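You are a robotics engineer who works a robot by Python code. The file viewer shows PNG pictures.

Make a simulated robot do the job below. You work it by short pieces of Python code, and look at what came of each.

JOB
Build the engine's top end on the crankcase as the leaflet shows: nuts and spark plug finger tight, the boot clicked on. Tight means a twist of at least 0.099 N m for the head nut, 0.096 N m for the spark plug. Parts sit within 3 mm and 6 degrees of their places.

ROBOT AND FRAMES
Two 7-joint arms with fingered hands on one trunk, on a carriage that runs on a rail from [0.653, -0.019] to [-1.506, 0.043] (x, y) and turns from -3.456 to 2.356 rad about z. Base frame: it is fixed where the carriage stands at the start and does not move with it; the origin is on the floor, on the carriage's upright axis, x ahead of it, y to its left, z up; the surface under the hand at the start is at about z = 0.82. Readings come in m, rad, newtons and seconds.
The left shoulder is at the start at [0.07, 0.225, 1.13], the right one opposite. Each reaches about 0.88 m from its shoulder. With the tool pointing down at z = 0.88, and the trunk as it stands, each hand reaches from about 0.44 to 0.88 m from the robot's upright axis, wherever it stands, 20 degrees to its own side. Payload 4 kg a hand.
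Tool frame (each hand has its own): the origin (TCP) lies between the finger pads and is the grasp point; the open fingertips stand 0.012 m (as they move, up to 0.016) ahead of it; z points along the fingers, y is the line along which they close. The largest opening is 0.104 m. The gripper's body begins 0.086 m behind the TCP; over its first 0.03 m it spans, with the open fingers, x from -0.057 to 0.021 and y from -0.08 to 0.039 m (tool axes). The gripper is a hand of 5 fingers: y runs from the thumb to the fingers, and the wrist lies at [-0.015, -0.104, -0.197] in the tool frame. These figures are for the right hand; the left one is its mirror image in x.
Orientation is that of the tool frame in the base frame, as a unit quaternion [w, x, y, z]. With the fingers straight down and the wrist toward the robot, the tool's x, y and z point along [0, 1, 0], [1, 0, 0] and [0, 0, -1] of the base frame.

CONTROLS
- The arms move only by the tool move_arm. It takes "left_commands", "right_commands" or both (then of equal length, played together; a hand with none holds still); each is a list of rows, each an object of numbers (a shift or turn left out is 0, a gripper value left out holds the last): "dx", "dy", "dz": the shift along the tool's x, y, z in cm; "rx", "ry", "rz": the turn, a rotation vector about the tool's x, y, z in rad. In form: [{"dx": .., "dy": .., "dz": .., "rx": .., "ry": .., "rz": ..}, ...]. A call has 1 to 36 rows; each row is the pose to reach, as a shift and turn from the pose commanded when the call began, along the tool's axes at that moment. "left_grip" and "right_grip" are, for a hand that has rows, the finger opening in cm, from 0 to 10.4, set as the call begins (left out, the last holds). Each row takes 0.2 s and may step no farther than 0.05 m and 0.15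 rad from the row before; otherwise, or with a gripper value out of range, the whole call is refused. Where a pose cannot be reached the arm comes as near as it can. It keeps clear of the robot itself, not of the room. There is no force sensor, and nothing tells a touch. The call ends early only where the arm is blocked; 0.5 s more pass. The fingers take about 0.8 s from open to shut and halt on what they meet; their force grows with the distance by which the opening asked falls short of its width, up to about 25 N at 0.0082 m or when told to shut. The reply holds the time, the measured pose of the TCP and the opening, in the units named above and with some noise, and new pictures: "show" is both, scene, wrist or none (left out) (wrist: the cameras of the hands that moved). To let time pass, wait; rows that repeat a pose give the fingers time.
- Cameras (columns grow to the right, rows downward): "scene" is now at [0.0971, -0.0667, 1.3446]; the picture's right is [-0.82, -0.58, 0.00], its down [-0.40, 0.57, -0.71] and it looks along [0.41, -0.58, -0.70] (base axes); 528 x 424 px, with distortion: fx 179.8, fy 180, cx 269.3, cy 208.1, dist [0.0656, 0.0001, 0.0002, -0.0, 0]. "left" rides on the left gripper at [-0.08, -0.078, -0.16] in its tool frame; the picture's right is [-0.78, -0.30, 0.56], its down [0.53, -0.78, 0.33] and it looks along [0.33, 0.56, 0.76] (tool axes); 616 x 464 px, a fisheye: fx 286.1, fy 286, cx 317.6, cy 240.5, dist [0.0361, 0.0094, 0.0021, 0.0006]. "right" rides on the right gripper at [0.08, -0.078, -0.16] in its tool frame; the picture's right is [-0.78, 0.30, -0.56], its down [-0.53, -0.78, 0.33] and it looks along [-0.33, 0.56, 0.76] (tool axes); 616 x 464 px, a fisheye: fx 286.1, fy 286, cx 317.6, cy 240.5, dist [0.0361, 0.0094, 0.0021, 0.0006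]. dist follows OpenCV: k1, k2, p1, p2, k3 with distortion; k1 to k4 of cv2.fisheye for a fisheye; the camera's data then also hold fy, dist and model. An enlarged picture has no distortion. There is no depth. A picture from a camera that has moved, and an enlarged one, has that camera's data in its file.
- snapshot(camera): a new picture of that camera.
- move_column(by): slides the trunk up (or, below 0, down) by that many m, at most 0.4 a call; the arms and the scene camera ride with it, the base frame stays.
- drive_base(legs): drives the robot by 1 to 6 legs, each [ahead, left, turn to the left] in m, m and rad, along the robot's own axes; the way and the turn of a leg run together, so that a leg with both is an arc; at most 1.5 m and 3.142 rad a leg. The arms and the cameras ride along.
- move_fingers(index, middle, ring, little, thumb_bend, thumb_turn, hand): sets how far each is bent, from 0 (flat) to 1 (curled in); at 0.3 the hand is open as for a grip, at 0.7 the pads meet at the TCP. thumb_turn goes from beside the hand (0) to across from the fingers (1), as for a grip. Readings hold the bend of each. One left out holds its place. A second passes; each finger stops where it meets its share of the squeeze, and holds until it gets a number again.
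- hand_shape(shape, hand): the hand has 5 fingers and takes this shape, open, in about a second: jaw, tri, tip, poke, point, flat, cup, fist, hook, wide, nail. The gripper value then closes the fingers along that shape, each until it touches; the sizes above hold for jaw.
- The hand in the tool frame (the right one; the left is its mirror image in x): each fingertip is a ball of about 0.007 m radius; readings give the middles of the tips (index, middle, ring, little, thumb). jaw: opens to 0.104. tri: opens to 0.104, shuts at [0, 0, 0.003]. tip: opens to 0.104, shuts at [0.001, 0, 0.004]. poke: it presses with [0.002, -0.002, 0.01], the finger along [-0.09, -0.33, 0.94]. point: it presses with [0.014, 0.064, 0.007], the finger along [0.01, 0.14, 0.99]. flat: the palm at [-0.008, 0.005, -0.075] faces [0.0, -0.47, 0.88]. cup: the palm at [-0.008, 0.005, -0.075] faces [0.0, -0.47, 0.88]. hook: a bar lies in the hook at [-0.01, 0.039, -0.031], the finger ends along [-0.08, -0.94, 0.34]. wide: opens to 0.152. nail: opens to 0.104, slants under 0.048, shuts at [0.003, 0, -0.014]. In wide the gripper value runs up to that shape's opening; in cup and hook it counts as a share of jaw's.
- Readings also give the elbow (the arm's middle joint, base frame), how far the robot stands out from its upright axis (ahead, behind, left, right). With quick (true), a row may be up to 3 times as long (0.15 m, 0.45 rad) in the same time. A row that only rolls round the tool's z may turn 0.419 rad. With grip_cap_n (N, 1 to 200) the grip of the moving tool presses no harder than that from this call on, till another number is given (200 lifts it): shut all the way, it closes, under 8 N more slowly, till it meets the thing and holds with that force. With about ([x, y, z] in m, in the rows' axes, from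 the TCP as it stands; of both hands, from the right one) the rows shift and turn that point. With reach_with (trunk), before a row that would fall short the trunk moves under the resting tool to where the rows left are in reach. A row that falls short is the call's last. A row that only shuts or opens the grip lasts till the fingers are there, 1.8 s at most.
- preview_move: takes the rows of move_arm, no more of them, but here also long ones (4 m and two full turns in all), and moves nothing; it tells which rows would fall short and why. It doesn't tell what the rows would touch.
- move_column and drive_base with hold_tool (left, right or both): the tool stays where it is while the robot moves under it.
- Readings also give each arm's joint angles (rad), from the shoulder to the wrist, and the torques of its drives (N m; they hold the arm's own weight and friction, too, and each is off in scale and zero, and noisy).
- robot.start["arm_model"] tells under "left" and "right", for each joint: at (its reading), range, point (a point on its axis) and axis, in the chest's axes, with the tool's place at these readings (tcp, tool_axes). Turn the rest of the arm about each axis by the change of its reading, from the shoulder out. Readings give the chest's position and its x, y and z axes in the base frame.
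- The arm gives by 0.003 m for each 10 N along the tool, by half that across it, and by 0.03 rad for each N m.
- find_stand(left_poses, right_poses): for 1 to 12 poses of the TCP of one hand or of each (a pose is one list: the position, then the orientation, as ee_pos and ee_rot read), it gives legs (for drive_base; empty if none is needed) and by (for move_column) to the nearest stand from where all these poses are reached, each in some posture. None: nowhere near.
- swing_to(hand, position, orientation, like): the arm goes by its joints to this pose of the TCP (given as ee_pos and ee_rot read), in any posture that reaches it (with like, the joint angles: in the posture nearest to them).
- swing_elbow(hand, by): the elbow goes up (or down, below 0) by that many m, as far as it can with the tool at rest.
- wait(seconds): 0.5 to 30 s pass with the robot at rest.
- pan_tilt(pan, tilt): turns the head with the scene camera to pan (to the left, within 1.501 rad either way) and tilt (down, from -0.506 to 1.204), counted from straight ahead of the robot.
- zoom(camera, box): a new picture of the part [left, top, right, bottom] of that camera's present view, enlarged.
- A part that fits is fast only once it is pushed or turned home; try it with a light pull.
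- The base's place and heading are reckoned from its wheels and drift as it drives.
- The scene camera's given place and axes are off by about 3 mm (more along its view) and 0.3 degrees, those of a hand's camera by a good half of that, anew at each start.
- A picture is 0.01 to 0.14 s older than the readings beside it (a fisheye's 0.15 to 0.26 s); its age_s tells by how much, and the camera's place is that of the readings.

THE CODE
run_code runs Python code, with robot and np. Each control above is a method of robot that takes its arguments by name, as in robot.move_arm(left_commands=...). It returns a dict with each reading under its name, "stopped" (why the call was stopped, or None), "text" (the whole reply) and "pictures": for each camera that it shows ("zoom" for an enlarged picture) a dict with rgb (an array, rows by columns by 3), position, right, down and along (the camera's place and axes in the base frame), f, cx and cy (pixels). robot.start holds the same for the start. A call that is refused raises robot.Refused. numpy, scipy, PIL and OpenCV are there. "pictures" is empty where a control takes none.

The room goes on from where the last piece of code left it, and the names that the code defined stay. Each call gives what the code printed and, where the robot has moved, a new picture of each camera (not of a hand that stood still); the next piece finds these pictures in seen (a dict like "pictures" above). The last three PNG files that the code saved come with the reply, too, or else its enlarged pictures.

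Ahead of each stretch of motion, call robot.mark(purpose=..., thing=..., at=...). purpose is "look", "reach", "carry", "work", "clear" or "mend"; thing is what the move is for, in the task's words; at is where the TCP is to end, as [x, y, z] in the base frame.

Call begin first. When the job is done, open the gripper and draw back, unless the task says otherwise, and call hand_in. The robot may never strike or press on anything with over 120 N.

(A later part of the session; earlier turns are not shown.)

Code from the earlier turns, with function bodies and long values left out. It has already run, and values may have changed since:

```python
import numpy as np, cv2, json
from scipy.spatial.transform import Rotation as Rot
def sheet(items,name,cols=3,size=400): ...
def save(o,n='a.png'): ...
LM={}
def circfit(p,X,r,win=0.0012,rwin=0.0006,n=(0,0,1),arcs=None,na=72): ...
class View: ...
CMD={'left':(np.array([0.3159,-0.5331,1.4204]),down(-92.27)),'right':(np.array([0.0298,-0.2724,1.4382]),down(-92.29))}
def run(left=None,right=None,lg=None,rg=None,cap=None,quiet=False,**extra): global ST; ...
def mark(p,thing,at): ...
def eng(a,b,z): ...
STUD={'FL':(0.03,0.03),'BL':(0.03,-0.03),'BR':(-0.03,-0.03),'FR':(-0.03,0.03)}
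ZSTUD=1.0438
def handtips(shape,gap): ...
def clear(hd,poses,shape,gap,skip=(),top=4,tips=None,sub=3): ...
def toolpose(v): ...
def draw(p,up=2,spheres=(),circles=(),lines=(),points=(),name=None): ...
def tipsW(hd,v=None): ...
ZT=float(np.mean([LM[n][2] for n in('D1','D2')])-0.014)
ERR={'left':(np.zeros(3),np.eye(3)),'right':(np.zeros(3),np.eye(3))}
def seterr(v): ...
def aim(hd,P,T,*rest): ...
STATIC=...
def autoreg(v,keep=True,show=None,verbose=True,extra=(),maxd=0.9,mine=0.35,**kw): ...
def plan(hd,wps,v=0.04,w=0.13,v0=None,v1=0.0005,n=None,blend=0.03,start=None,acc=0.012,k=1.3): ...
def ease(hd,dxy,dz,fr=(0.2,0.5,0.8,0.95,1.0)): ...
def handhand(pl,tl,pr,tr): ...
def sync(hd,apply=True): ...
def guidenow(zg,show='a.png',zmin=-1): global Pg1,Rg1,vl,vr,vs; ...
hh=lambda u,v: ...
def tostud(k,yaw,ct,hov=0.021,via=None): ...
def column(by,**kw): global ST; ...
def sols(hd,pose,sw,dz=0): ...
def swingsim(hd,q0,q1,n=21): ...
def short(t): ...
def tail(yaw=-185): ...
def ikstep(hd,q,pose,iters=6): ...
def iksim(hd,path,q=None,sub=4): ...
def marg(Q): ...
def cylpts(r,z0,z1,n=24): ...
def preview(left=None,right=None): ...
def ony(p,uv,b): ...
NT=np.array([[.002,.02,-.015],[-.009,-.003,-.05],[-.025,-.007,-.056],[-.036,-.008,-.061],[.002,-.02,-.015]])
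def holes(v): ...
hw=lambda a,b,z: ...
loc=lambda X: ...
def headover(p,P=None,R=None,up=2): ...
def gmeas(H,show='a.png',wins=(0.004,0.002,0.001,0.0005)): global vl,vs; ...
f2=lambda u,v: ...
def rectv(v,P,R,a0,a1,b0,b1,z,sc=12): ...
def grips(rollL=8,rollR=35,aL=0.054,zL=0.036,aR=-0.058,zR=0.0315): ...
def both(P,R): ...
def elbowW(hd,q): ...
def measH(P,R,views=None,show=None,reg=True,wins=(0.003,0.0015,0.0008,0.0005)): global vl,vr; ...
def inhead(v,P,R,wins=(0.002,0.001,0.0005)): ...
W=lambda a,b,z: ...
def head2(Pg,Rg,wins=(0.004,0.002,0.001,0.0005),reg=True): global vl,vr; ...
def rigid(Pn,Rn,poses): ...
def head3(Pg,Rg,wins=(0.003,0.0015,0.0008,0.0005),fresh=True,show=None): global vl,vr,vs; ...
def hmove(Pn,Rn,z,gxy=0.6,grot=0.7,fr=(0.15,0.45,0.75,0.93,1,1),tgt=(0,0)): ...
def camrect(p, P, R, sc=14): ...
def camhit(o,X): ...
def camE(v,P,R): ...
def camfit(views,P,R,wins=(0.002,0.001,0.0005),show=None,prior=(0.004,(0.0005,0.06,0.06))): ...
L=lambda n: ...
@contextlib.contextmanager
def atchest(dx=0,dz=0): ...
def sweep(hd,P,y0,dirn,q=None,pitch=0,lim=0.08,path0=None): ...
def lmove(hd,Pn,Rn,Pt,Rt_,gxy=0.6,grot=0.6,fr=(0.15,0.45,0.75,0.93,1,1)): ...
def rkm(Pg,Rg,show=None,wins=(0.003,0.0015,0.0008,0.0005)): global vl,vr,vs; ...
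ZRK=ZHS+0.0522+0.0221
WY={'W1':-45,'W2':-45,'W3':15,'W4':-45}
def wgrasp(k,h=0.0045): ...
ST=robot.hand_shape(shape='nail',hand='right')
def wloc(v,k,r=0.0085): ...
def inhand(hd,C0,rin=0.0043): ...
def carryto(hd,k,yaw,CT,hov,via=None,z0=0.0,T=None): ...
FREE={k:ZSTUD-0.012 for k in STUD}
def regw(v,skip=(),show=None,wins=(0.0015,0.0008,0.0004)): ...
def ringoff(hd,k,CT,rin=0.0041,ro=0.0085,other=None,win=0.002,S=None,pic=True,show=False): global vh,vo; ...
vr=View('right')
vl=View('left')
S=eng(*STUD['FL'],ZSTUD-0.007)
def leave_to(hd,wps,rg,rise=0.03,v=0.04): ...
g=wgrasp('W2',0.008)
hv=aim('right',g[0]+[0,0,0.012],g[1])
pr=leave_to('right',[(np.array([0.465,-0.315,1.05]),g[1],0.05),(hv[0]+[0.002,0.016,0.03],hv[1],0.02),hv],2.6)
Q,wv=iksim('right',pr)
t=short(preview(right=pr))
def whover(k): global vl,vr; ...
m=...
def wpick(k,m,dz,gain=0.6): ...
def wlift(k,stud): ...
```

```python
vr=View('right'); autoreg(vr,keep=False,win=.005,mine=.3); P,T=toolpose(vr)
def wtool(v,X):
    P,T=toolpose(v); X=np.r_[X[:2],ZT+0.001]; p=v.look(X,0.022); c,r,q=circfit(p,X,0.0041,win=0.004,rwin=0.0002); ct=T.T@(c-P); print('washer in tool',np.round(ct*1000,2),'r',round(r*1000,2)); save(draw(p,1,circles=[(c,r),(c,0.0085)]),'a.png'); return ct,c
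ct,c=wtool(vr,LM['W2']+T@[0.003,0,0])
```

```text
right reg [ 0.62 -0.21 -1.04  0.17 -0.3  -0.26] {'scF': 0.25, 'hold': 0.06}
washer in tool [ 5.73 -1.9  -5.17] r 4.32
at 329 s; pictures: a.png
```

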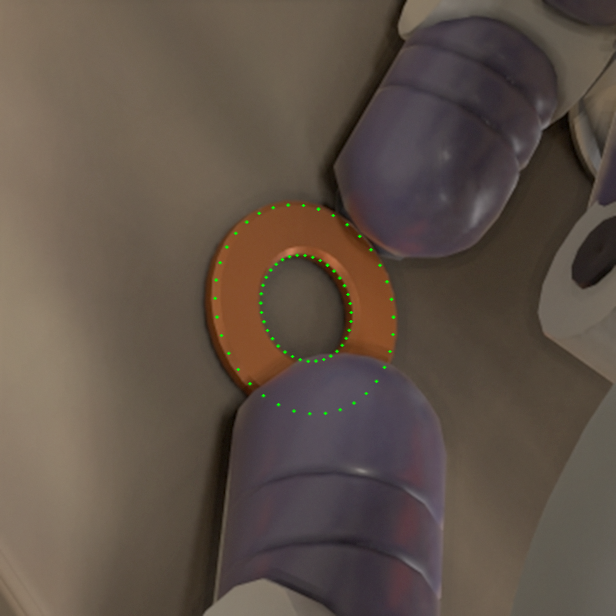

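```python
print((c-LM['W2'])*1000)
cr=CMD['right']; d=cr[1]@np.array([0.0036,-0.0008,0]); mark('mend','copper washer',cr[0]+d)
run(right=[(cr[0]+[0,0,0.002],cr[1]),(cr[0]+d*.4+[0,0,0.003],cr[1]),(cr[0]+d+[0,0,0.002],cr[1]),(cr[0]+d+[0,0,-0.0008],cr[1])],rg=2.4)
vr=View('right'); autoreg(vr,keep=False,win=.005,mine=.3); ct,c=wtool(vr,c); print(ST['right_fingertips'][0],ST['right_fingertips'][4])
```

```text
[ 2.3201  2.1164 -1.0116]
t 330.3
right at [ 0.4474 -0.3479  0.8145] err mm [0.7 0.5 0. ] rot mrad [-0.2 -2.5  3.3] gap 0.0232 q [0.38, 0.267, -1.546, 1.482, -0.225, -0.927, 1.225] elbow [0.1002, -0.1934, 1.1266] chest z 1.4382
  > right joints allow a turn about the tool's z of: [1.047, -1.222]
right reg [-0.95 -0.66  0.    0.03 -0.26 -0.6 ] {'scF': 0.26, 'hold': 0.08}
washer in tool [ 2.14 -1.38 -4.81] r 4.2
[0.0027, 0.0195, -0.013] [0.0033, -0.0199, -0.015]
at 330 s; pictures: scene, right, a.png
```

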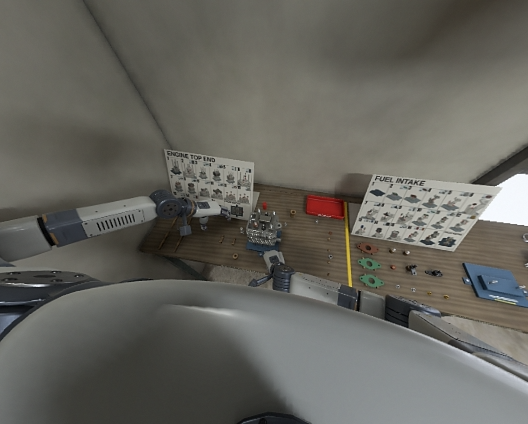

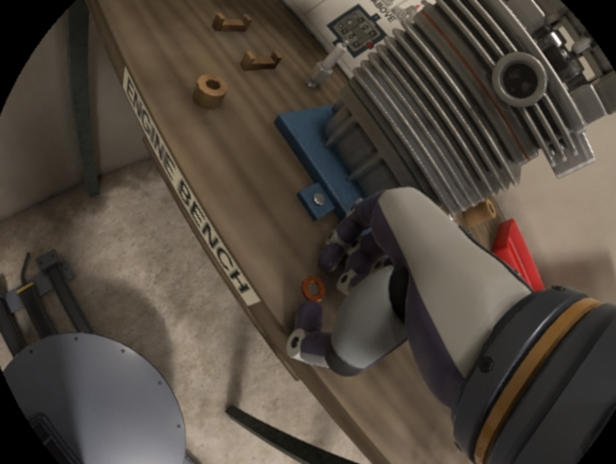

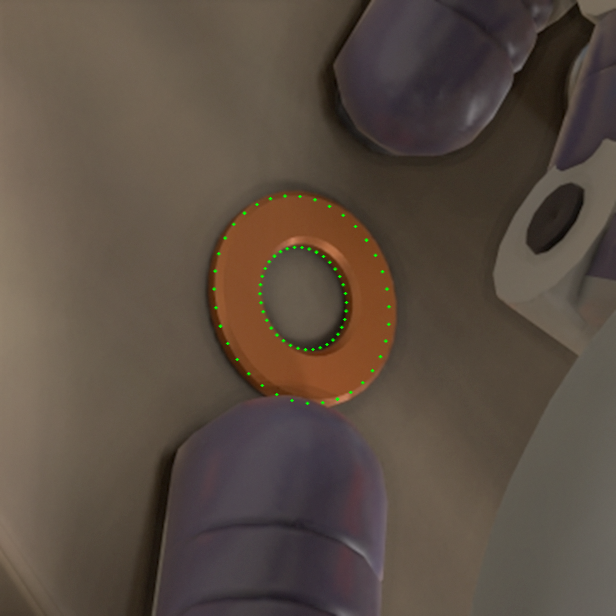

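```python
cr=CMD['right']; d=cr[1]@np.array([0.002,-0.0003,0])
run(right=[(cr[0]+d*.5+[0,0,0.002],cr[1]),(cr[0]+d+[0,0,0.0015],cr[1]),(cr[0]+d+[0,0,0.0002],cr[1])],quiet=True)
vr=View('right'); autoreg(vr,keep=False,win=.005,mine=.3); ct,c=wtool(vr,c)
if abs(ct[0])<1.2e-3:
    run(right=[CMD['right']],rg=0,cap=5); tp=np.array(ST['right_fingertips']); print(tp[0],tp[4],tp[0,1]-tp[4,1])
    vr=View('right'); autoreg(vr,keep=False,win=.005,mine=.3); ct,c=wtool(vr,c)
```

```text
right reg [-1.39  0.19  2.39 -0.04 -0.29 -0.47] {'scF': 0.3, 'hold': 0.08}
washer in tool [-0.08  0.28 -4.84] r 4.35
t 332.6
right at [ 0.4497 -0.3463  0.8135] err mm [ 1.3  1.  -1.2] rot mrad [-0.2 -2.5  3.3] gap 0.0106 q [0.377, 0.264, -1.545, 1.48, -0.23, -0.93, 1.225] elbow [0.0996, -0.1904, 1.1264] chest z 1.4382
  > right joints allow a turn about the tool's z of: [1.047, -1.222]
[ 0.0027  0.0117 -0.0128] [ 0.003  -0.0153 -0.0153] 0.027
right reg [-0.67  0.28  0.42  0.09 -0.27 -0.4 ] {'scF': 0.23, 'hold': 0.06}
washer in tool [-0.98 -1.49 -6.34] r 4.15
at 333 s; pictures: scene, right, a.png
```

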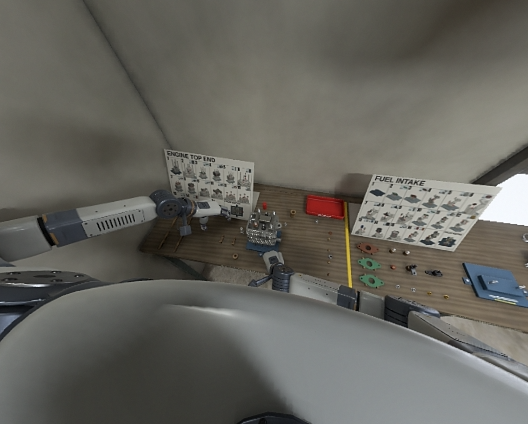

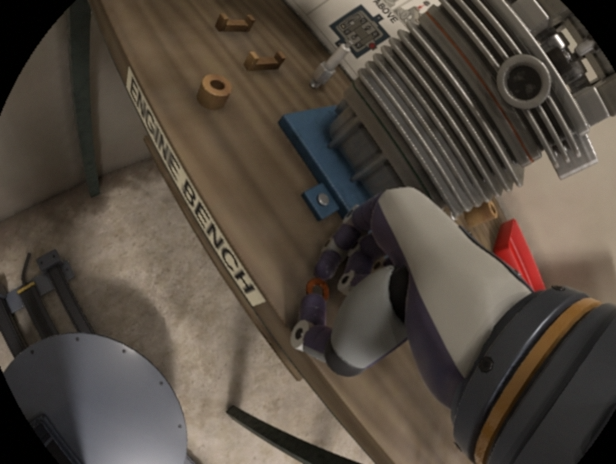

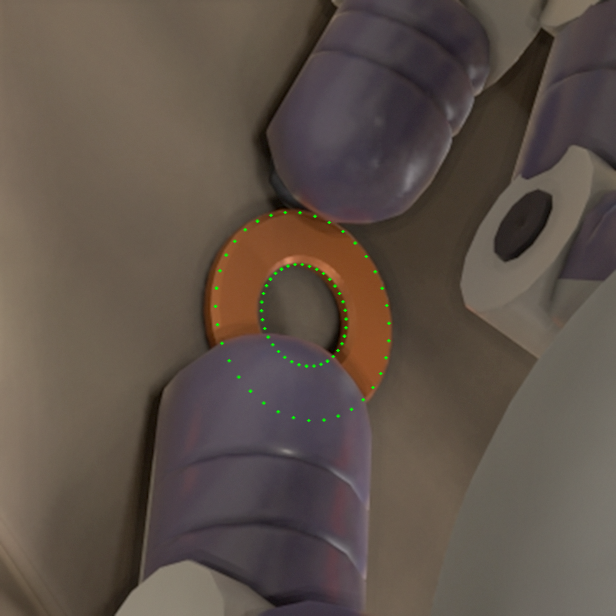

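```python
CT=wlift('W2','BL'); tp=np.array(ST['right_fingertips']); gp=tp[0,1]-tp[4,1]; print(gp)
ERR['right']=(np.array([0.0016,0.0008,-0.0016]),Rot.from_rotvec([0.001,-0.0005,0.0005]).as_matrix())
pr=carryto('right','BL',-25,CT,0.006,via=[0.455,-0.335,1.075])
Q,wv=iksim('right',pr); print(len(pr),wv,marg(Q),np.round(Q[-1],2),clear('right',pr,'nail',.02,tips=NT),handhand(CMD['left'],handtips('tri',.08),pr[-1],NT)); t=short(preview(right=pr)); print(t)
if t.startswith('every') and 0.026<gp<0.029 and np.hypot(CT[0],CT[1]+0.002)<0.003:
    run(right=pr); off,ct=ringoff('right','BL',CT)
```

```text
t 334.1
right at [ 0.4486 -0.3457  0.837 ] err mm [ 0.2  1.6 -1.7] rot mrad [-0.2 -2.5  3.3] gap 0.0102 q [0.4, 0.288, -1.552, 1.569, -0.195, -0.991, 1.206] elbow [0.092, -0.2001, 1.1343] chest z 1.4384
  > right joints allow a turn about the tool's z of: [1.222, -1.222]
[ 0.0027  0.0117 -0.0128] [ 0.003  -0.0153 -0.0153]
in tool [ 0.29 -2.36 -7.35] r 3.97
0.027
16 0.0 [1.57 0.61 0.99 0.36 1.94 0.76 1.82] [ 1.02  0.21 -1.47  1.54  0.92 -0.9   0.19] [(11.8, 'head', 'palm'), (12.7, 'cylinder', 'palm'), (14.2, 'studBL', 'thumb'), (19.7, 'headport', 'f0')] (np.float64(89.1), 'f0', 'f0')
every row is in reach
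t 337.4
right at [ 0.5157 -0.4951  1.0421] err mm [ 0.9  1.  -2.4] rot mrad [-0.1  1.2 -2.3] gap 0.0102 q [1.019, 0.201, -1.48, 1.541, 0.911, -0.892, 0.199] elbow [0.1107, -0.3593, 1.2662] chest z 1.4387
  > right joints allow a turn about the tool's z of: [1.745, -1.571]
   right regw ['scF', 'hold', 'N1', 'N2'] shift at studs [0.2  0.2  0.62]
   left regw ['scF', 'hold', 'N1', 'N4'] shift at studs [-0.13 -0.27  0.28]
right true [ 0.5165 -0.4936  1.0429] err mm [ 1.72  2.52 -1.59] rot [0.6 0.8 0.1]
OFFSET [0.18 1.3  5.49] miss 0.26 in tool [-0.07 -2.14 -6.83]
at 337 s; pictures: scene, right, a.png
```

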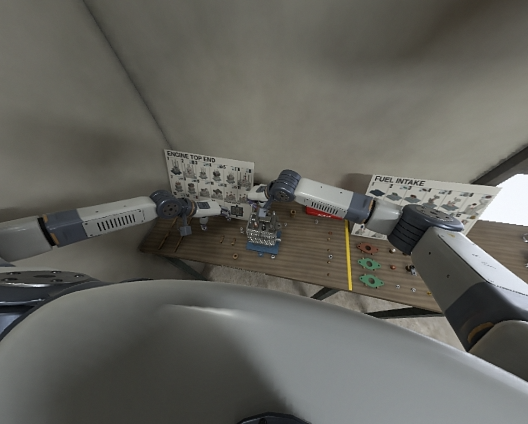

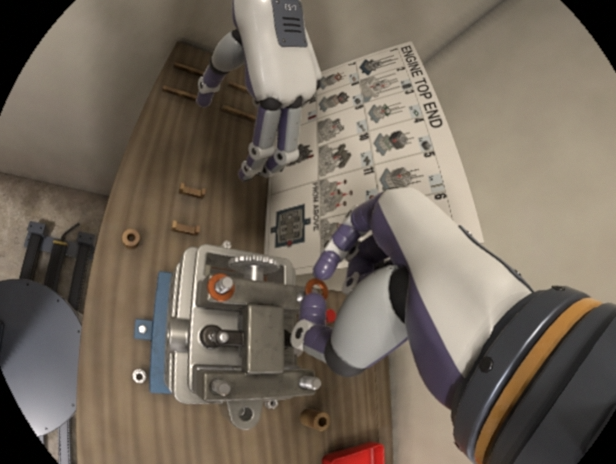

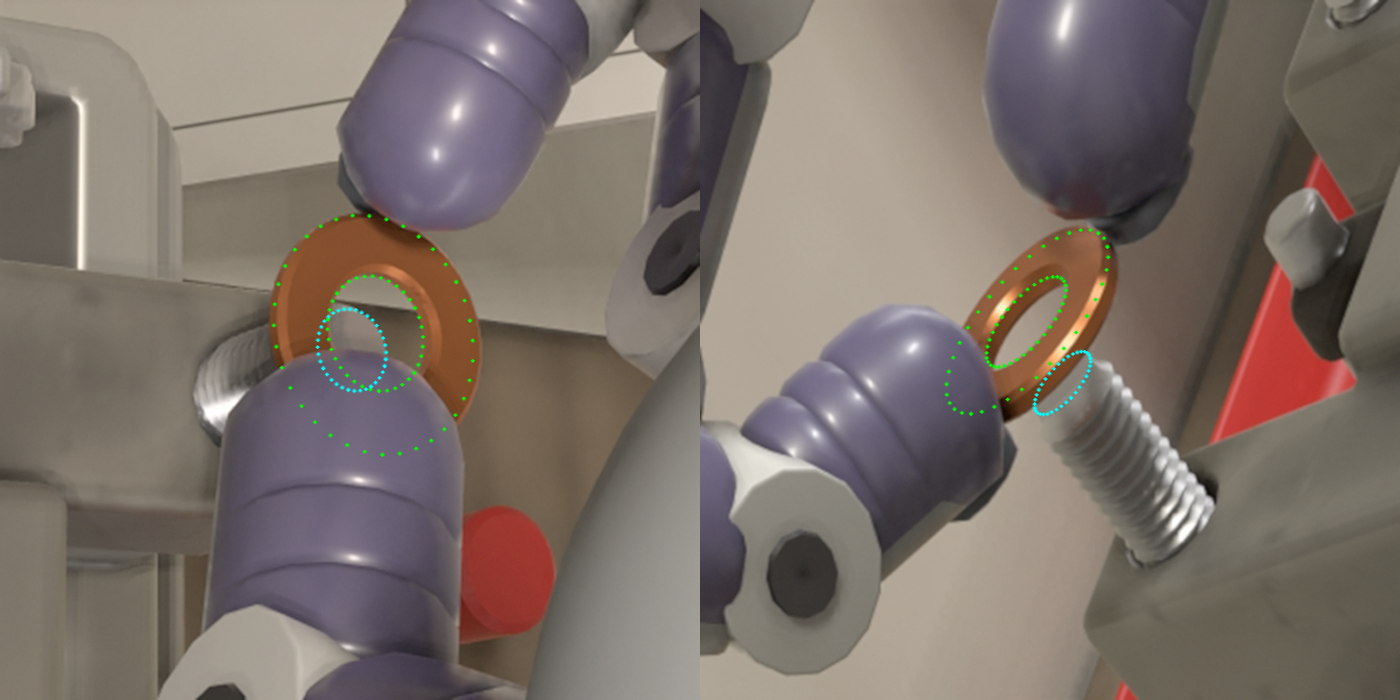

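```python
CT=ct
run(right=ease('right',-off*0.9,-(off[2]-0.0028),fr=(0.3,0.8,1,1)))
off,ct=ringoff('right','BL',CT)
def wslide(k,off):
    run(right=ease('right',[0,0],-(off[2]+0.009),fr=(0.15,0.35,0.6,0.85,1)))
    S=eng(*STUD[k],ZSTUD-0.007); sheet([draw(View(c).look(S,0.02),1) for c in ('right','left')],'b.png',2,600)
if np.hypot(*off[:2])<0.0007: wslide('BL',off)
```

```text
t 338.3
right at [ 0.5158 -0.4956  1.0404] err mm [ 1.2  1.7 -1.4] rot mrad [-0.1  1.2 -2.3] gap 0.0101 q [1.014, 0.201, -1.482, 1.536, 0.908, -0.887, 0.197] elbow [0.1136, -0.3599, 1.2657] chest z 1.4387
  > right joints allow a turn about the tool's z of: [1.745, -1.571]
   right regw ['scF', 'hold', 'N1', 'N2'] shift at studs [-0.12  0.13  0.55]
   left regw ['scF', 'hold', 'N1', 'N4'] shift at studs [-0.2  -0.31  0.24]
right true [ 0.5163 -0.495   1.04  ] err mm [ 1.66  2.3  -1.82] rot [-0.   0.2 -0.4]
OFFSET [-0.05 -0.12  2.5 ] miss 0.28 in tool [-0.1  -2.12 -6.76]
t 340.3
right at [ 0.515  -0.497   1.0282] err mm [ 0.4  0.3 -2.1] rot mrad [-0.1  1.2 -2.3] gap 0.0107 q [1.0, 0.197, -1.489, 1.51, 0.904, -0.866, 0.182] elbow [0.1155, -0.3557, 1.258] chest z 1.4387
  > right joints allow a turn about the tool's z of: [1.745, -1.571]
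at 340 s; pictures: scene, right, a.png, b.png
```

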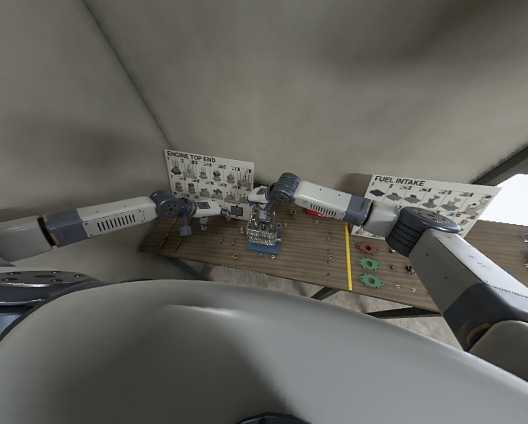

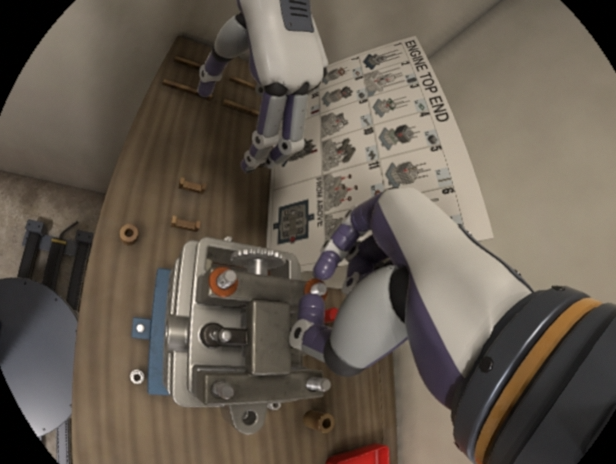

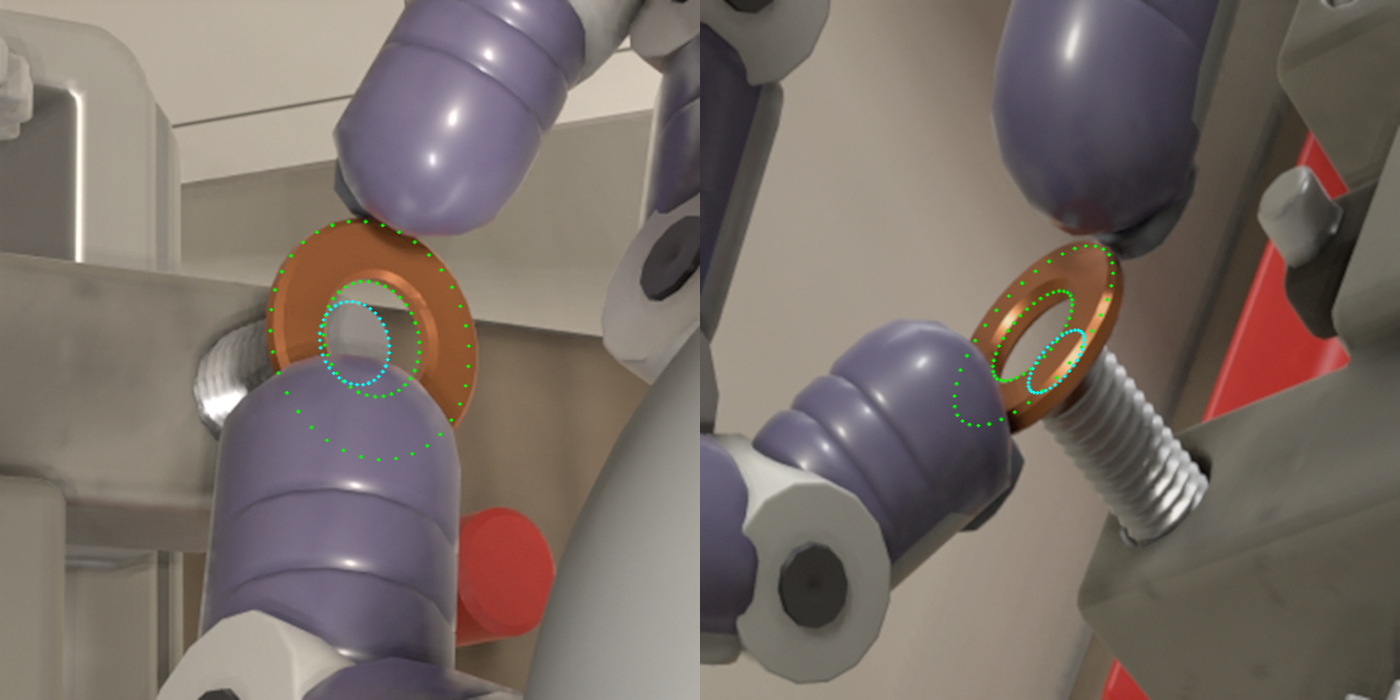

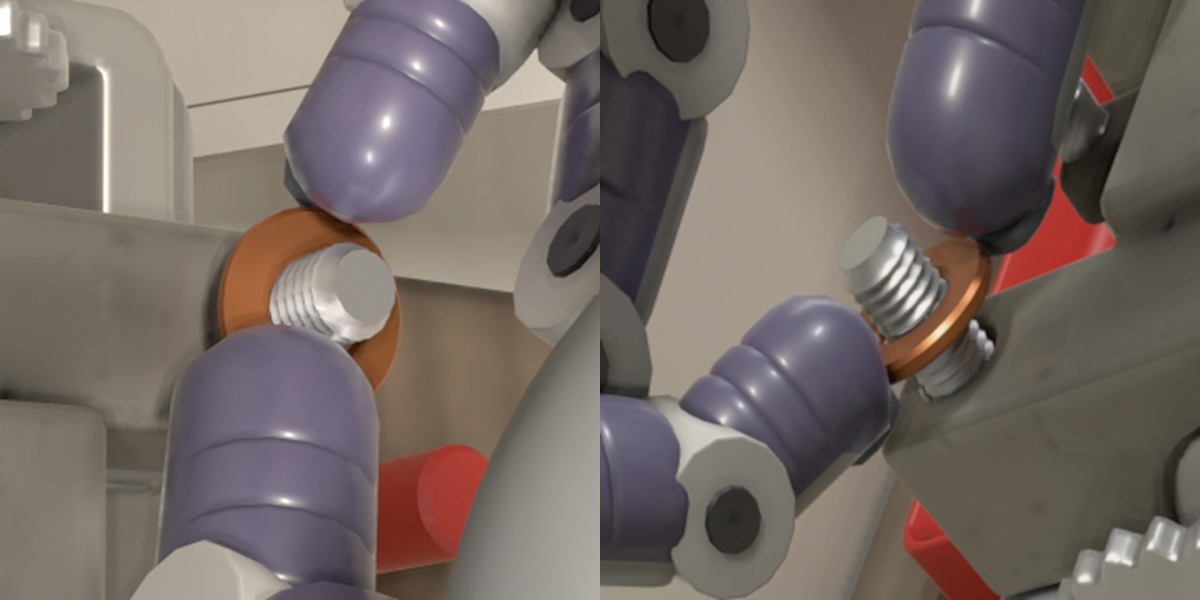

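```python
NC=np.array([0.0,0,-0.015])
for y in(15,5,-5,-12):
    WY['W3']=y; g=wgrasp('W3',0.008)
    print(y,clear('right',[(g[0]+[0,0,z],g[1]) for z in (0.0,0.05,0.1,0.15,0.2)],'nail',.027,tips=NT,top=4,skip=('table',)))
    for dz in(0,0.05,0.07):
        gg=(g[0]+[0,0,dz-0.003],g[1]); p=leave_to('right',[(np.array([0.45,-0.585,1.06]),g[1],0.04),gg],2.6); Q,wv=iksim('right',p); print('   ',dz,wv,np.round(Q[-1],2))
```

```text
15 [(17.2, 'N2', 'thumb'), (25.8, 'base', 'f0'), (25.8, 'headport', 'palm'), (30.8, 'head', 'palm')]
    0 0.0489 [ 0.8  -0.16 -1.08  0.3   1.5  -0.94 -1.79]
    0.05 0.0219 [ 0.9  -0.23 -1.11  0.17  1.6  -1.03 -1.82]
    0.07 0.0129 [ 0.94 -0.21 -1.25  0.2   1.73 -1.05 -1.78]
5 [(15.7, 'N2', 'thumb'), (29.5, 'boss', 'camera'), (29.8, 'headport', 'palm'), (31.9, 'base', 'f0')]
    0 0.0358 [ 0.8  -0.18 -1.08  0.25  1.56 -0.85 -1.71]
    0.05 0.0095 [ 0.9  -0.21 -1.26  0.2   1.76 -0.92 -1.68]
    0.07 0.0001 [ 0.93 -0.21 -1.26  0.19  1.76 -0.96 -1.66]
-5 [(11.7, 'boss', 'camera'), (15.2, 'N2', 'thumb'), (29.1, 'head', 'camera'), (33.8, 'headport', 'palm')]
    0 0.0272 [ 0.79 -0.12 -1.26  0.36  1.68 -0.72 -1.49]
    0.05 0.0 [ 0.86 -0.14 -1.27  0.34  1.7  -0.81 -1.45]
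    0.07 0.0 [ 0.87 -0.04 -1.32  0.56  1.65 -0.8  -1.28]
-12 [(-0.7, 'boss', 'camera'), (15.5, 'N2', 'thumb'), (18.2, 'head', 'camera'), (26.2, 'headtop', 'camera')]
    0 0.0165 [ 0.79 -0.17 -1.23  0.27  1.7  -0.66 -1.46]
    0.05 0.0 [ 0.84 -0.05 -1.31  0.53  1.61 -0.71 -1.2 ]
    0.07 0.0 [ 0.86  0.01 -1.35  0.68  1.56 -0.71 -1.06]
at 340 s; pictures: none, as the robot has not moved
```

```python
WY['W3']=0; g=wgrasp('W3',0.008); hv=aim('right',g[0]+[0,0,0.013+0.09],g[1])
pr=leave_to('right',[(np.array([0.455,-0.58,1.045]),g[1],0.035),hv],2.6,rise=0.028)[:-1]
dn=[(hv[0]-[0,0,z],hv[1]) for z in (0.03,0.06,0.09,0.1)]
print(len(pr),clear('right',pr+dn,'nail',.02,tips=NT,top=5),clear('left',[(CMD['left'][0]-[0,0,0.09],CMD['left'][1])],'tri',.08))
Q,wv=iksim('right',pr+[(hv[0]-[0,0,0.015],hv[1])]); print(wv,marg(Q),np.round(Q[-1],2)); t=short(preview(right=pr+[(hv[0]-[0,0,0.015],hv[1])])); print(t)
if t.startswith('every'):
    mark('clear','copper washer',pr[4][0]); run(right=pr[:2],rg=2.6,cap=200,quiet=True)
    mark('reach','copper washer',g[0]); run(right=pr[2:]); FREE['BL']=ZRK+0.003
    save(draw(View('left').look(eng(*STUD['BL'],ZRK+0.004),0.02),1),'b.png')
    column(-0.09)
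    vr=View('right'); autoreg(vr,keep=False,win=.005,mine=.3); seterr(vr); ct,c=wtool(vr,LM['W3']); print((c-LM['W3'])*1000,ST['right_fingertips'][0],ST['right_fingertips'][4])
```

```text
13 [(5.8, 'table', 'thumb'), (7.5, 'studBL', 'thumb'), (7.6, 'adjust', 'thumb'), (8.6, 'bridge', 'thumb'), (10.8, 'railL', 'thumb')] [(29.4, 'plug', 'f0'), (64.9, 'table', 'f1'), (75.7, 'cyltop', 'f0'), (76.0, 'cylinder', 'f0')]
0.0 [1.88 0.38 1.08 0.57 1.2  1.05 1.69] [ 0.91 -0.02 -1.33  0.6   1.67 -0.88 -1.32]
every row is in reach
t 345.2
right at [ 0.4506 -0.5737  0.9138] err mm [ 1.6  1.  -3.1] rot mrad [2.8 0.2 2.4] gap 0.0262 q [0.913, 0.009, -1.314, 0.677, 1.618, -0.895, -1.255] elbow [0.1768, -0.3476, 1.236] chest z 1.4387
  > right joints allow a turn about the tool's z of: [0.349, -0.175]
t 346.9 None [0.4006, -0.0112, 1.3486]
left at [ 0.6812 -0.4403  0.8979] err mm [ 1.2 -0.3  2.9] rot mrad [-4.3 -4.6 -1. ] gap 0.0817 q [0.337, 1.258, -0.96, 1.906, 1.265, -0.511, -0.34] elbow [0.941, -0.1563, 1.2382] chest z 1.3486
right at [ 0.4505 -0.5738  0.8246] err mm [ 1.5  0.9 -2.3] rot mrad [1.4 1.7 2.4] gap 0.0262 q [0.927, 0.017, -1.354, 0.689, 1.655, -0.883, -1.246] elbow [0.177, -0.3504, 1.1506] chest z 1.3486
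right reg [ 0.87 -0.11  0.2   0.06 -0.14 -0.28] {'N1': 0.03, 'N2': 0.02}
right true [ 0.4516 -0.5729  0.8252] err mm [ 2.59  1.87 -1.68] rot [0.4 0.9 2. ]
washer in tool [ 0.03 -0.49  5.14] r 4.35
[ 0.4357 -0.4025 -0.5805] [0.0035, 0.0203, -0.014] [0.0021, -0.0209, -0.0148]
at 347 s; pictures: scene, right, left, b.png, a.png
```

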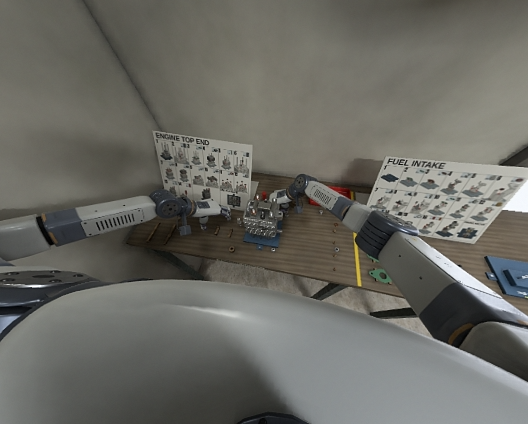

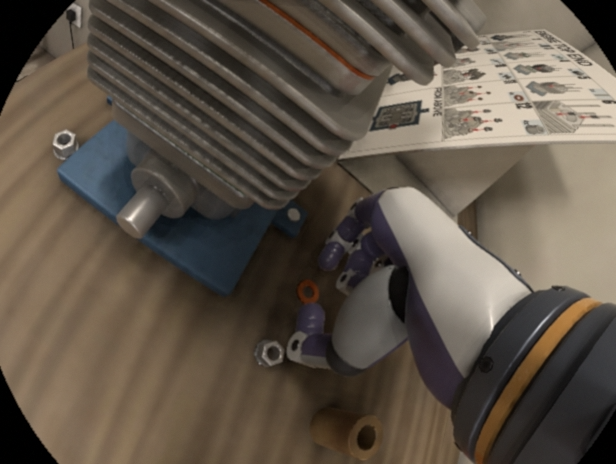

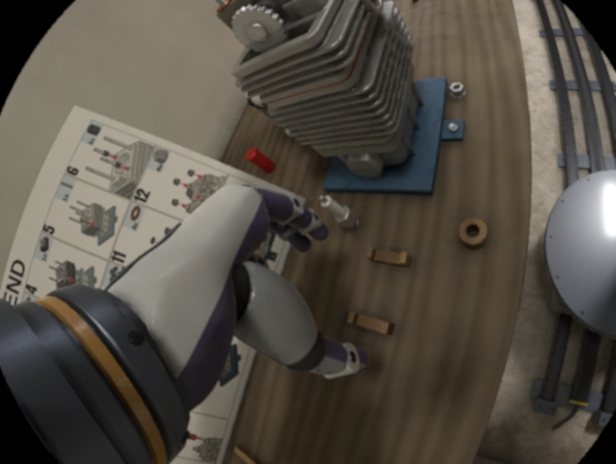

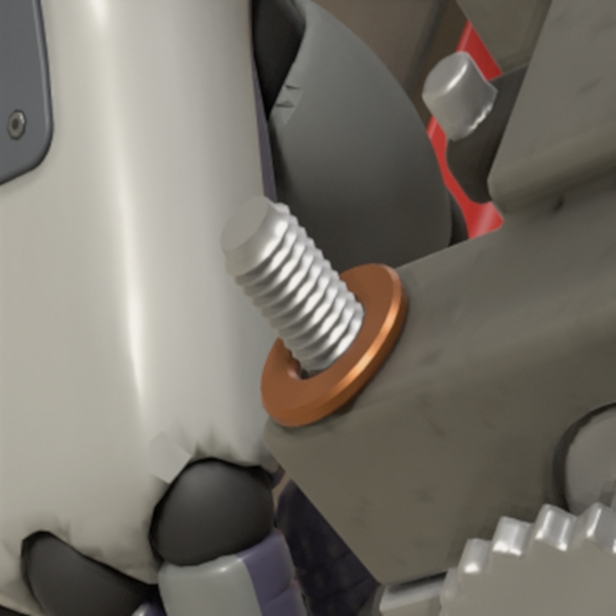

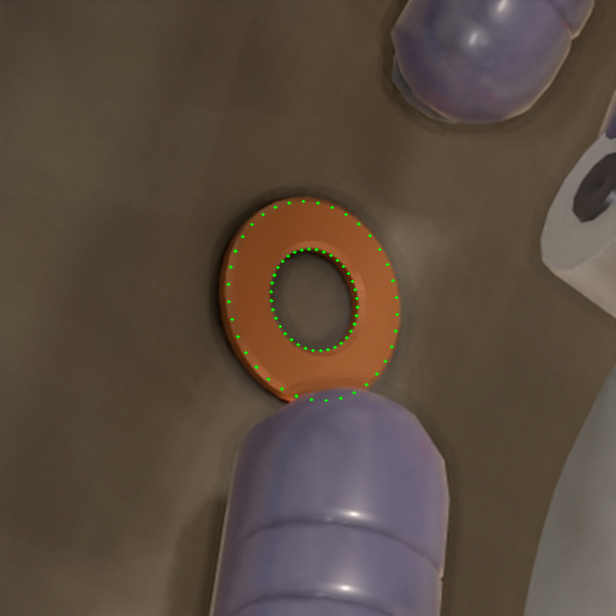

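```python
def wpick(ct,dz,gain=0.7):
    global vr
    T=CMD['right'][1]; d=T@np.array([ct[0]+0.0002,ct[1]+0.0005,0])*gain
    run(right=ease('right',d,dz,fr=(0.25,0.6,0.88,1.0)))
    vr=View('right'); autoreg(vr,keep=False,win=.005,mine=.3,verbose=False); c1,cw=wtool(vr,c)
    if abs(c1[0])>0.0013: print('off line'); return 0
    run(right=[CMD['right']],rg=0,cap=5,quiet=True); tp=np.array(ST['right_fingertips']); print('t',ST['t'],'closed',tp[0],tp[4],tp[0,1]-tp[4,1],ST['right_ee_pos'])
    vr=View('right'); autoreg(vr,keep=False,win=.005,mine=.3,verbose=False); wtool(vr,cw)
    return tp[0,1]-tp[4,1]
gp=wpick(ct,-0.012)
```

```text
t 348.0
right at [ 0.4505 -0.5731  0.8122] err mm [ 1.5  1.5 -2.7] rot mrad [1.4 1.7 2.4] gap 0.0261 q [0.913, -0.014, -1.339, 0.62, 1.665, -0.88, -1.304] elbow [0.1848, -0.3421, 1.1444] chest z 1.3486
  > right joints allow a turn about the tool's z of: [0.349, -0.175]
washer in tool [-1.3   0.6  -3.21] r 4.25
off line
at 348 s; pictures: scene, right, a.png
```

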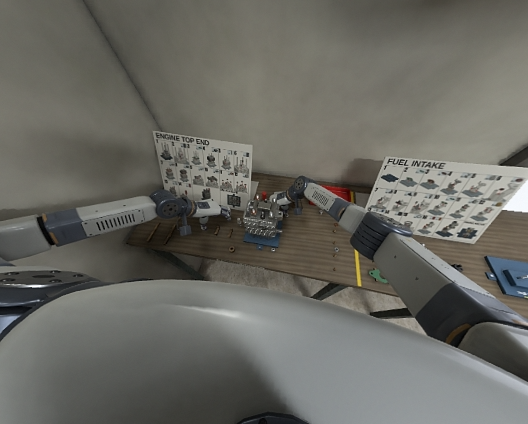

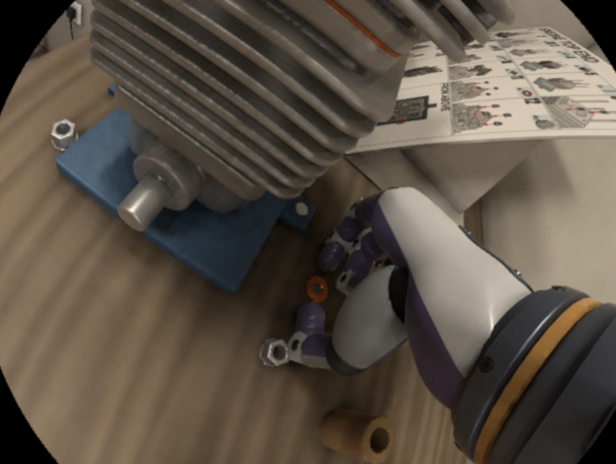

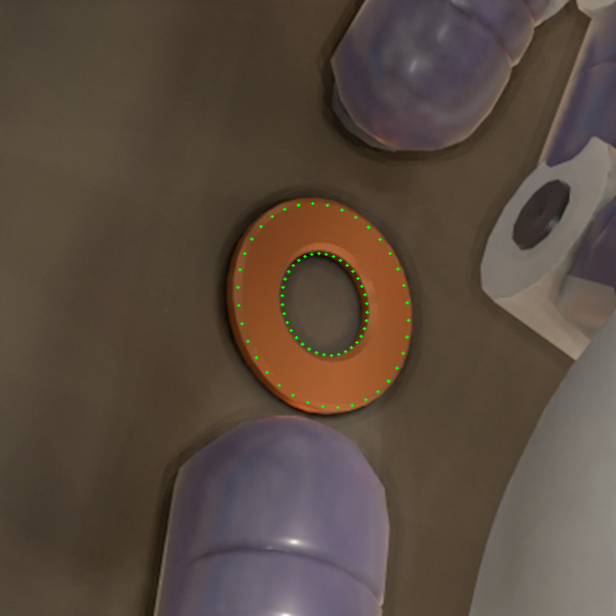

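```python
run(right=ease('right',[0,0],-0.0017,fr=(0.6,1.0)))
if ST['right_ee_pos'][2]-CMD['right'][0][2]>-0.0021:
    run(right=[CMD['right']],rg=0,cap=5); tp=np.array(ST['right_fingertips']); print(tp[0],tp[4],tp[0,1]-tp[4,1])
vr=View('right'); P,T=toolpose(vr); ct,c=wtool(vr,c); print(ST['right_joint torques'])
```

```text
t 348.4
right at [ 0.4508 -0.5744  0.8133] err mm [1.8 0.2 0.1] rot mrad [ 2.8  0.2 -0.4] gap 0.0269 q [0.913, -0.017, -1.337, 0.613, 1.667, -0.88, -1.307] elbow [0.1858, -0.3471, 1.1432] chest z 1.3486
  > right joints allow a turn about the tool's z of: [0.349, -0.175]
t 349.2
right at [ 0.4512 -0.5746  0.8131] err mm [ 2.2 -0.  -0.1] rot mrad [ 1.4  1.7 -0.4] gap 0.0165 q [0.913, -0.019, -1.337, 0.611, 1.667, -0.88, -1.309] elbow [0.1858, -0.3471, 1.1432] chest z 1.3486
  > right joints allow a turn about the tool's z of: [0.349, -0.175]
[ 0.0043  0.0129 -0.0145] [ 0.0033 -0.0166 -0.0149] 0.0295
washer in tool [ 0.1  -1.86 -7.49] r 4.25
[18.56, -2.8, 1.52, 2.52, 0.21, 0.01, 0.05]
at 349 s; pictures: scene, right, a.png
```

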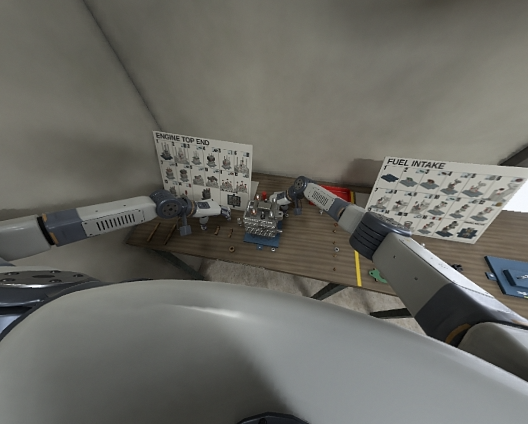

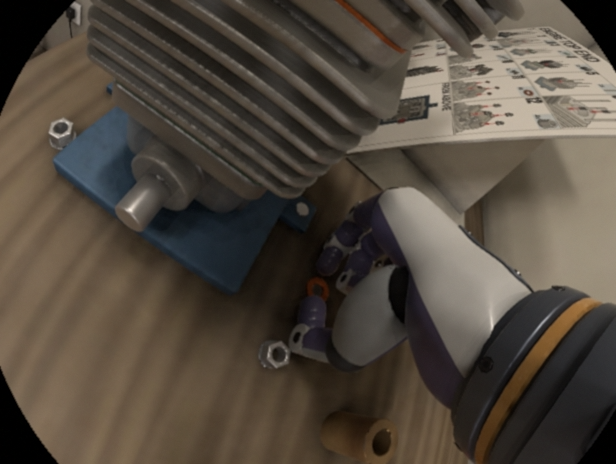

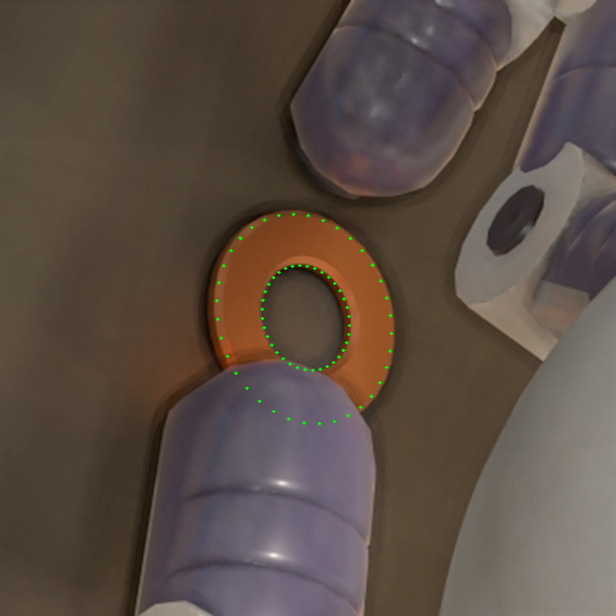

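```python
cr=CMD['right']
run(right=[(cr[0]+[0,0,z],cr[1]) for z in (0.001,0.0018,0.0018,0.0018)],quiet=True)
tp=np.array(ST['right_fingertips']); gp=tp[0,1]-tp[4,1]; print(tp[0],tp[4],gp)
if 0.026<gp<0.0282:
    CT=wlift('W3','BR')
else: ct,c=wtool(View('right'),c)
```

```text
[ 0.004   0.0105 -0.013 ] [ 0.0032 -0.0168 -0.0135] 0.027299999999999998
t 352.4
right at [ 0.4503 -0.5752  0.8362] err mm [ 1.3 -0.6 -2.8] rot mrad [1.4 1.7 2.4] gap 0.0093 q [0.935, 0.038, -1.351, 0.742, 1.632, -0.894, -1.203] elbow [0.1667, -0.3517, 1.1476] chest z 1.3486
  > right joints allow a turn about the tool's z of: [0.349, -0.349]
[ 0.004   0.0105 -0.013 ] [ 0.0032 -0.0168 -0.0135]
in tool [ 0.61 -4.12 -6.55] r 3.81
at 352 s; pictures: scene, right, a.png
```

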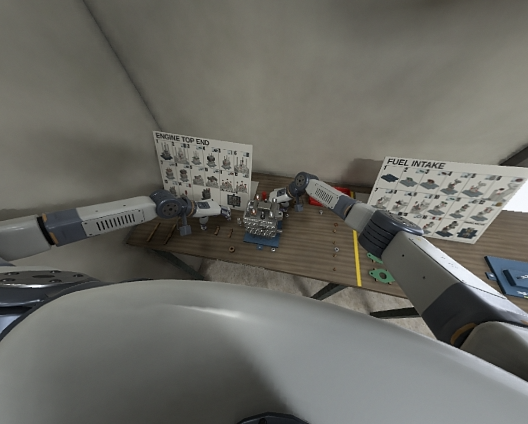

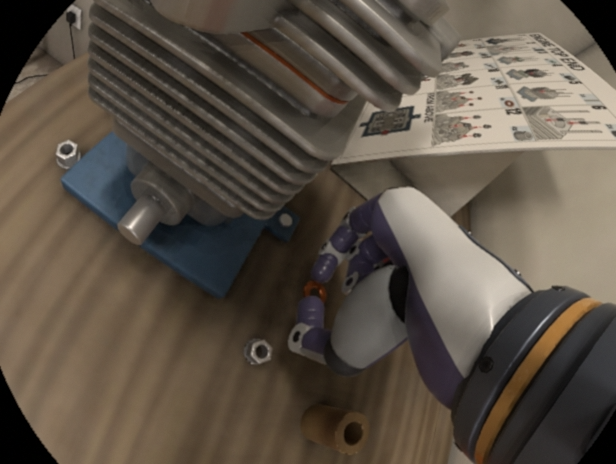

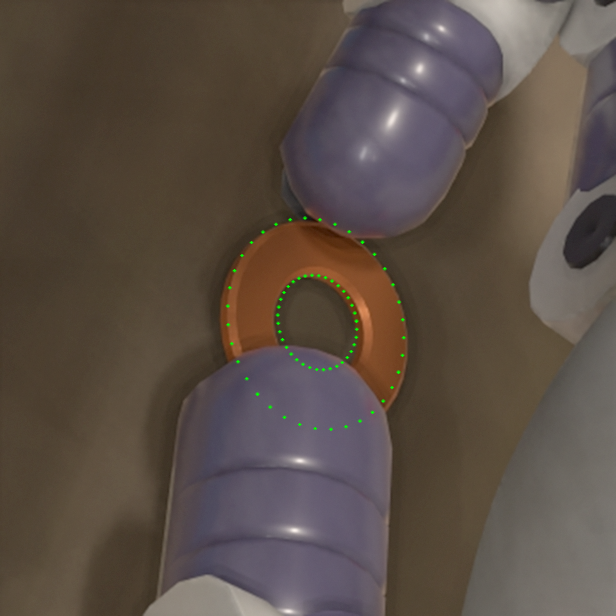

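```python
column(0.09)
ERR['right']=(np.array([0.0017,0.0018,-0.0016]),Rot.from_rotvec([0.001,0.0005,0.0005]).as_matrix())
pr=carryto('right','BR',-25,CT,0.006,via=[0.45,-0.572,1.07])
Q,wv=iksim('right',pr); print(len(pr),wv,marg(Q),np.round(Q[-1],2),clear('right',pr,'nail',.02,tips=NT)); t=short(preview(right=pr)); print(t)
tp=np.array(ST['right_fingertips']); gp=tp[0,1]-tp[4,1]
if t.startswith('every') and gp>0.026:
    run(right=pr); off,ct=ringoff('right','BR',CT)
```

```text
t 354.1 None [0.401, -0.013, 1.4384]
left at [ 0.6813 -0.4399  0.9856] err mm [1.3 0.1 0.6] rot mrad [-2.5 -5.4 -1. ] gap 0.0817 q [0.34, 1.258, -0.967, 1.906, 1.264, -0.508, -0.339] elbow [0.9388, -0.1531, 1.3273] chest z 1.4384
right at [ 0.452  -0.5748  0.9243] err mm [ 3.  -0.2 -4.7] rot mrad [2.8 0.2 2.4] gap 0.0111 q [0.939, 0.038, -1.36, 0.744, 1.641, -0.888, -1.201] elbow [0.1674, -0.3513, 1.2396] chest z 1.4384
11 0.0 [1.86 0.49 1.07 0.8  1.25 1.13 1.89] [ 1.04  0.37 -1.49  1.67  0.97 -0.86  0.16] [(13.5, 'studBR', 'thumb'), (21.7, 'adjust', 'f0'), (24.4, 'railR', 'thumb'), (29.7, 'bridge', 'thumb')]
every row is in reach
at 354 s; pictures: scene, right, left
```

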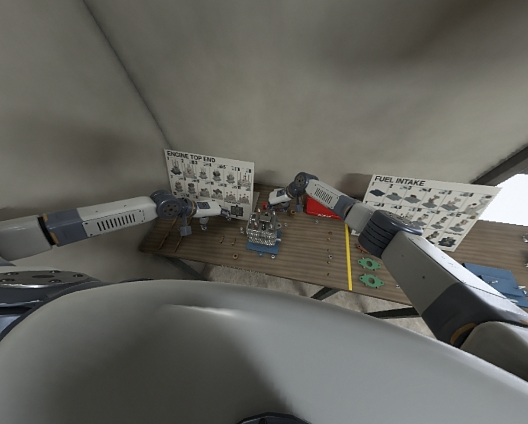

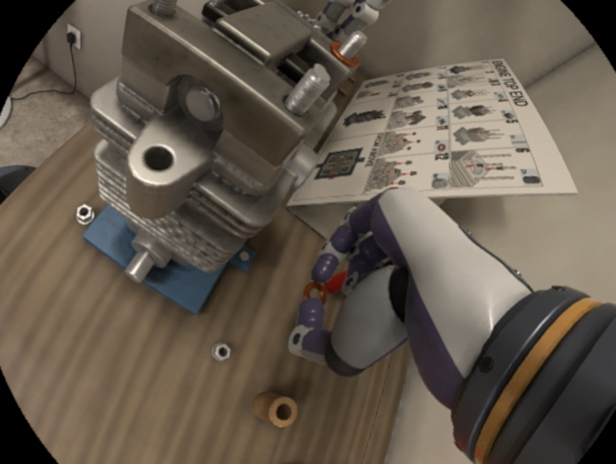

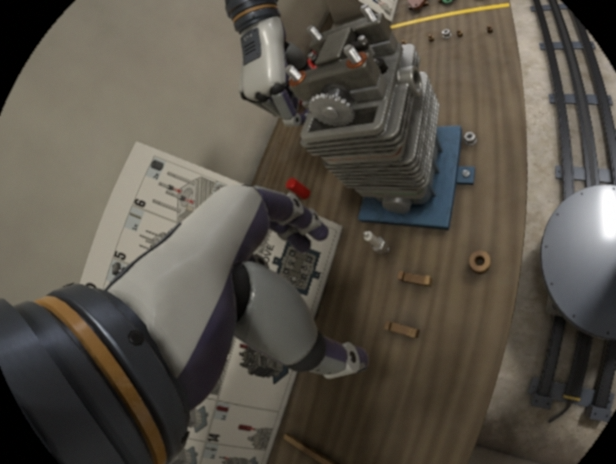

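```python
print(tp[0],tp[4],gp); CT2,v,p,c,r=inhand('right',CT,0.0041); save(draw(p,1,circles=[(c,r),(c,0.0085)]),'a.png')
```

```text
[ 0.004   0.0086 -0.0141] [ 0.0031 -0.0174 -0.0149] 0.026
in tool [-0.25 -4.96 -6.55] r 4.32
at 354 s; pictures: a.png
```

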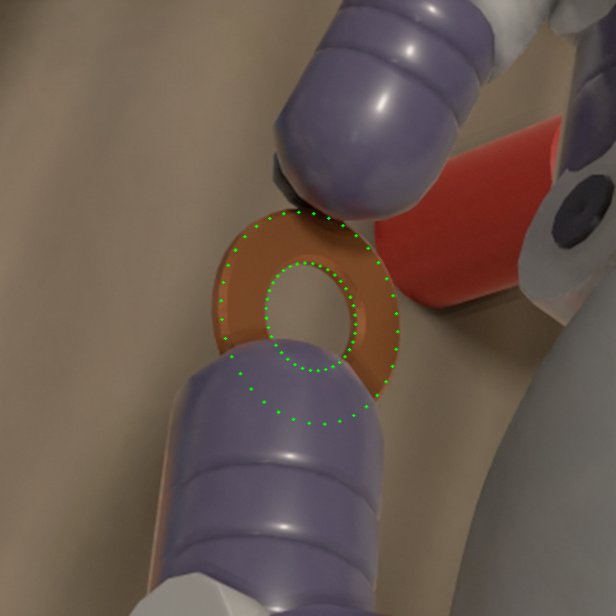

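```python
CT=np.array([0.0003,-0.0048,-0.0067]); pr=carryto('right','BR',-25,CT,0.006,via=[0.45,-0.572,1.07])
run(right=pr); off,ct=ringoff('right','BR',CT)
```

```text
t 356.4
right at [ 0.4574 -0.496   1.0431] err mm [ 0.5  0.7 -2. ] rot mrad [2.7 1.6 2.1] gap 0.0111 q [1.035, 0.363, -1.496, 1.655, 0.972, -0.855, 0.154] elbow [0.0589, -0.3509, 1.2741] chest z 1.438
  > right joints allow a turn about the tool's z of: [1.92, -2.443]
   right regw ['scF', 'hold', 'N1', 'N2'] shift at studs [ 0.5  -0.07  1.92]
   left regw ['scF', 'hold', 'N1', 'N4'] shift at studs [-0.09 -0.1   0.36]
right true [ 0.458  -0.495   1.0426] err mm [ 1.16  1.65 -2.56] rot [ 2.  -0.6  2.8]
OFFSET [-1.1  -0.54  4.56] miss 0.32 in tool [-0.27 -5.13 -6.23]
at 356 s; pictures: scene, right, a.png
```

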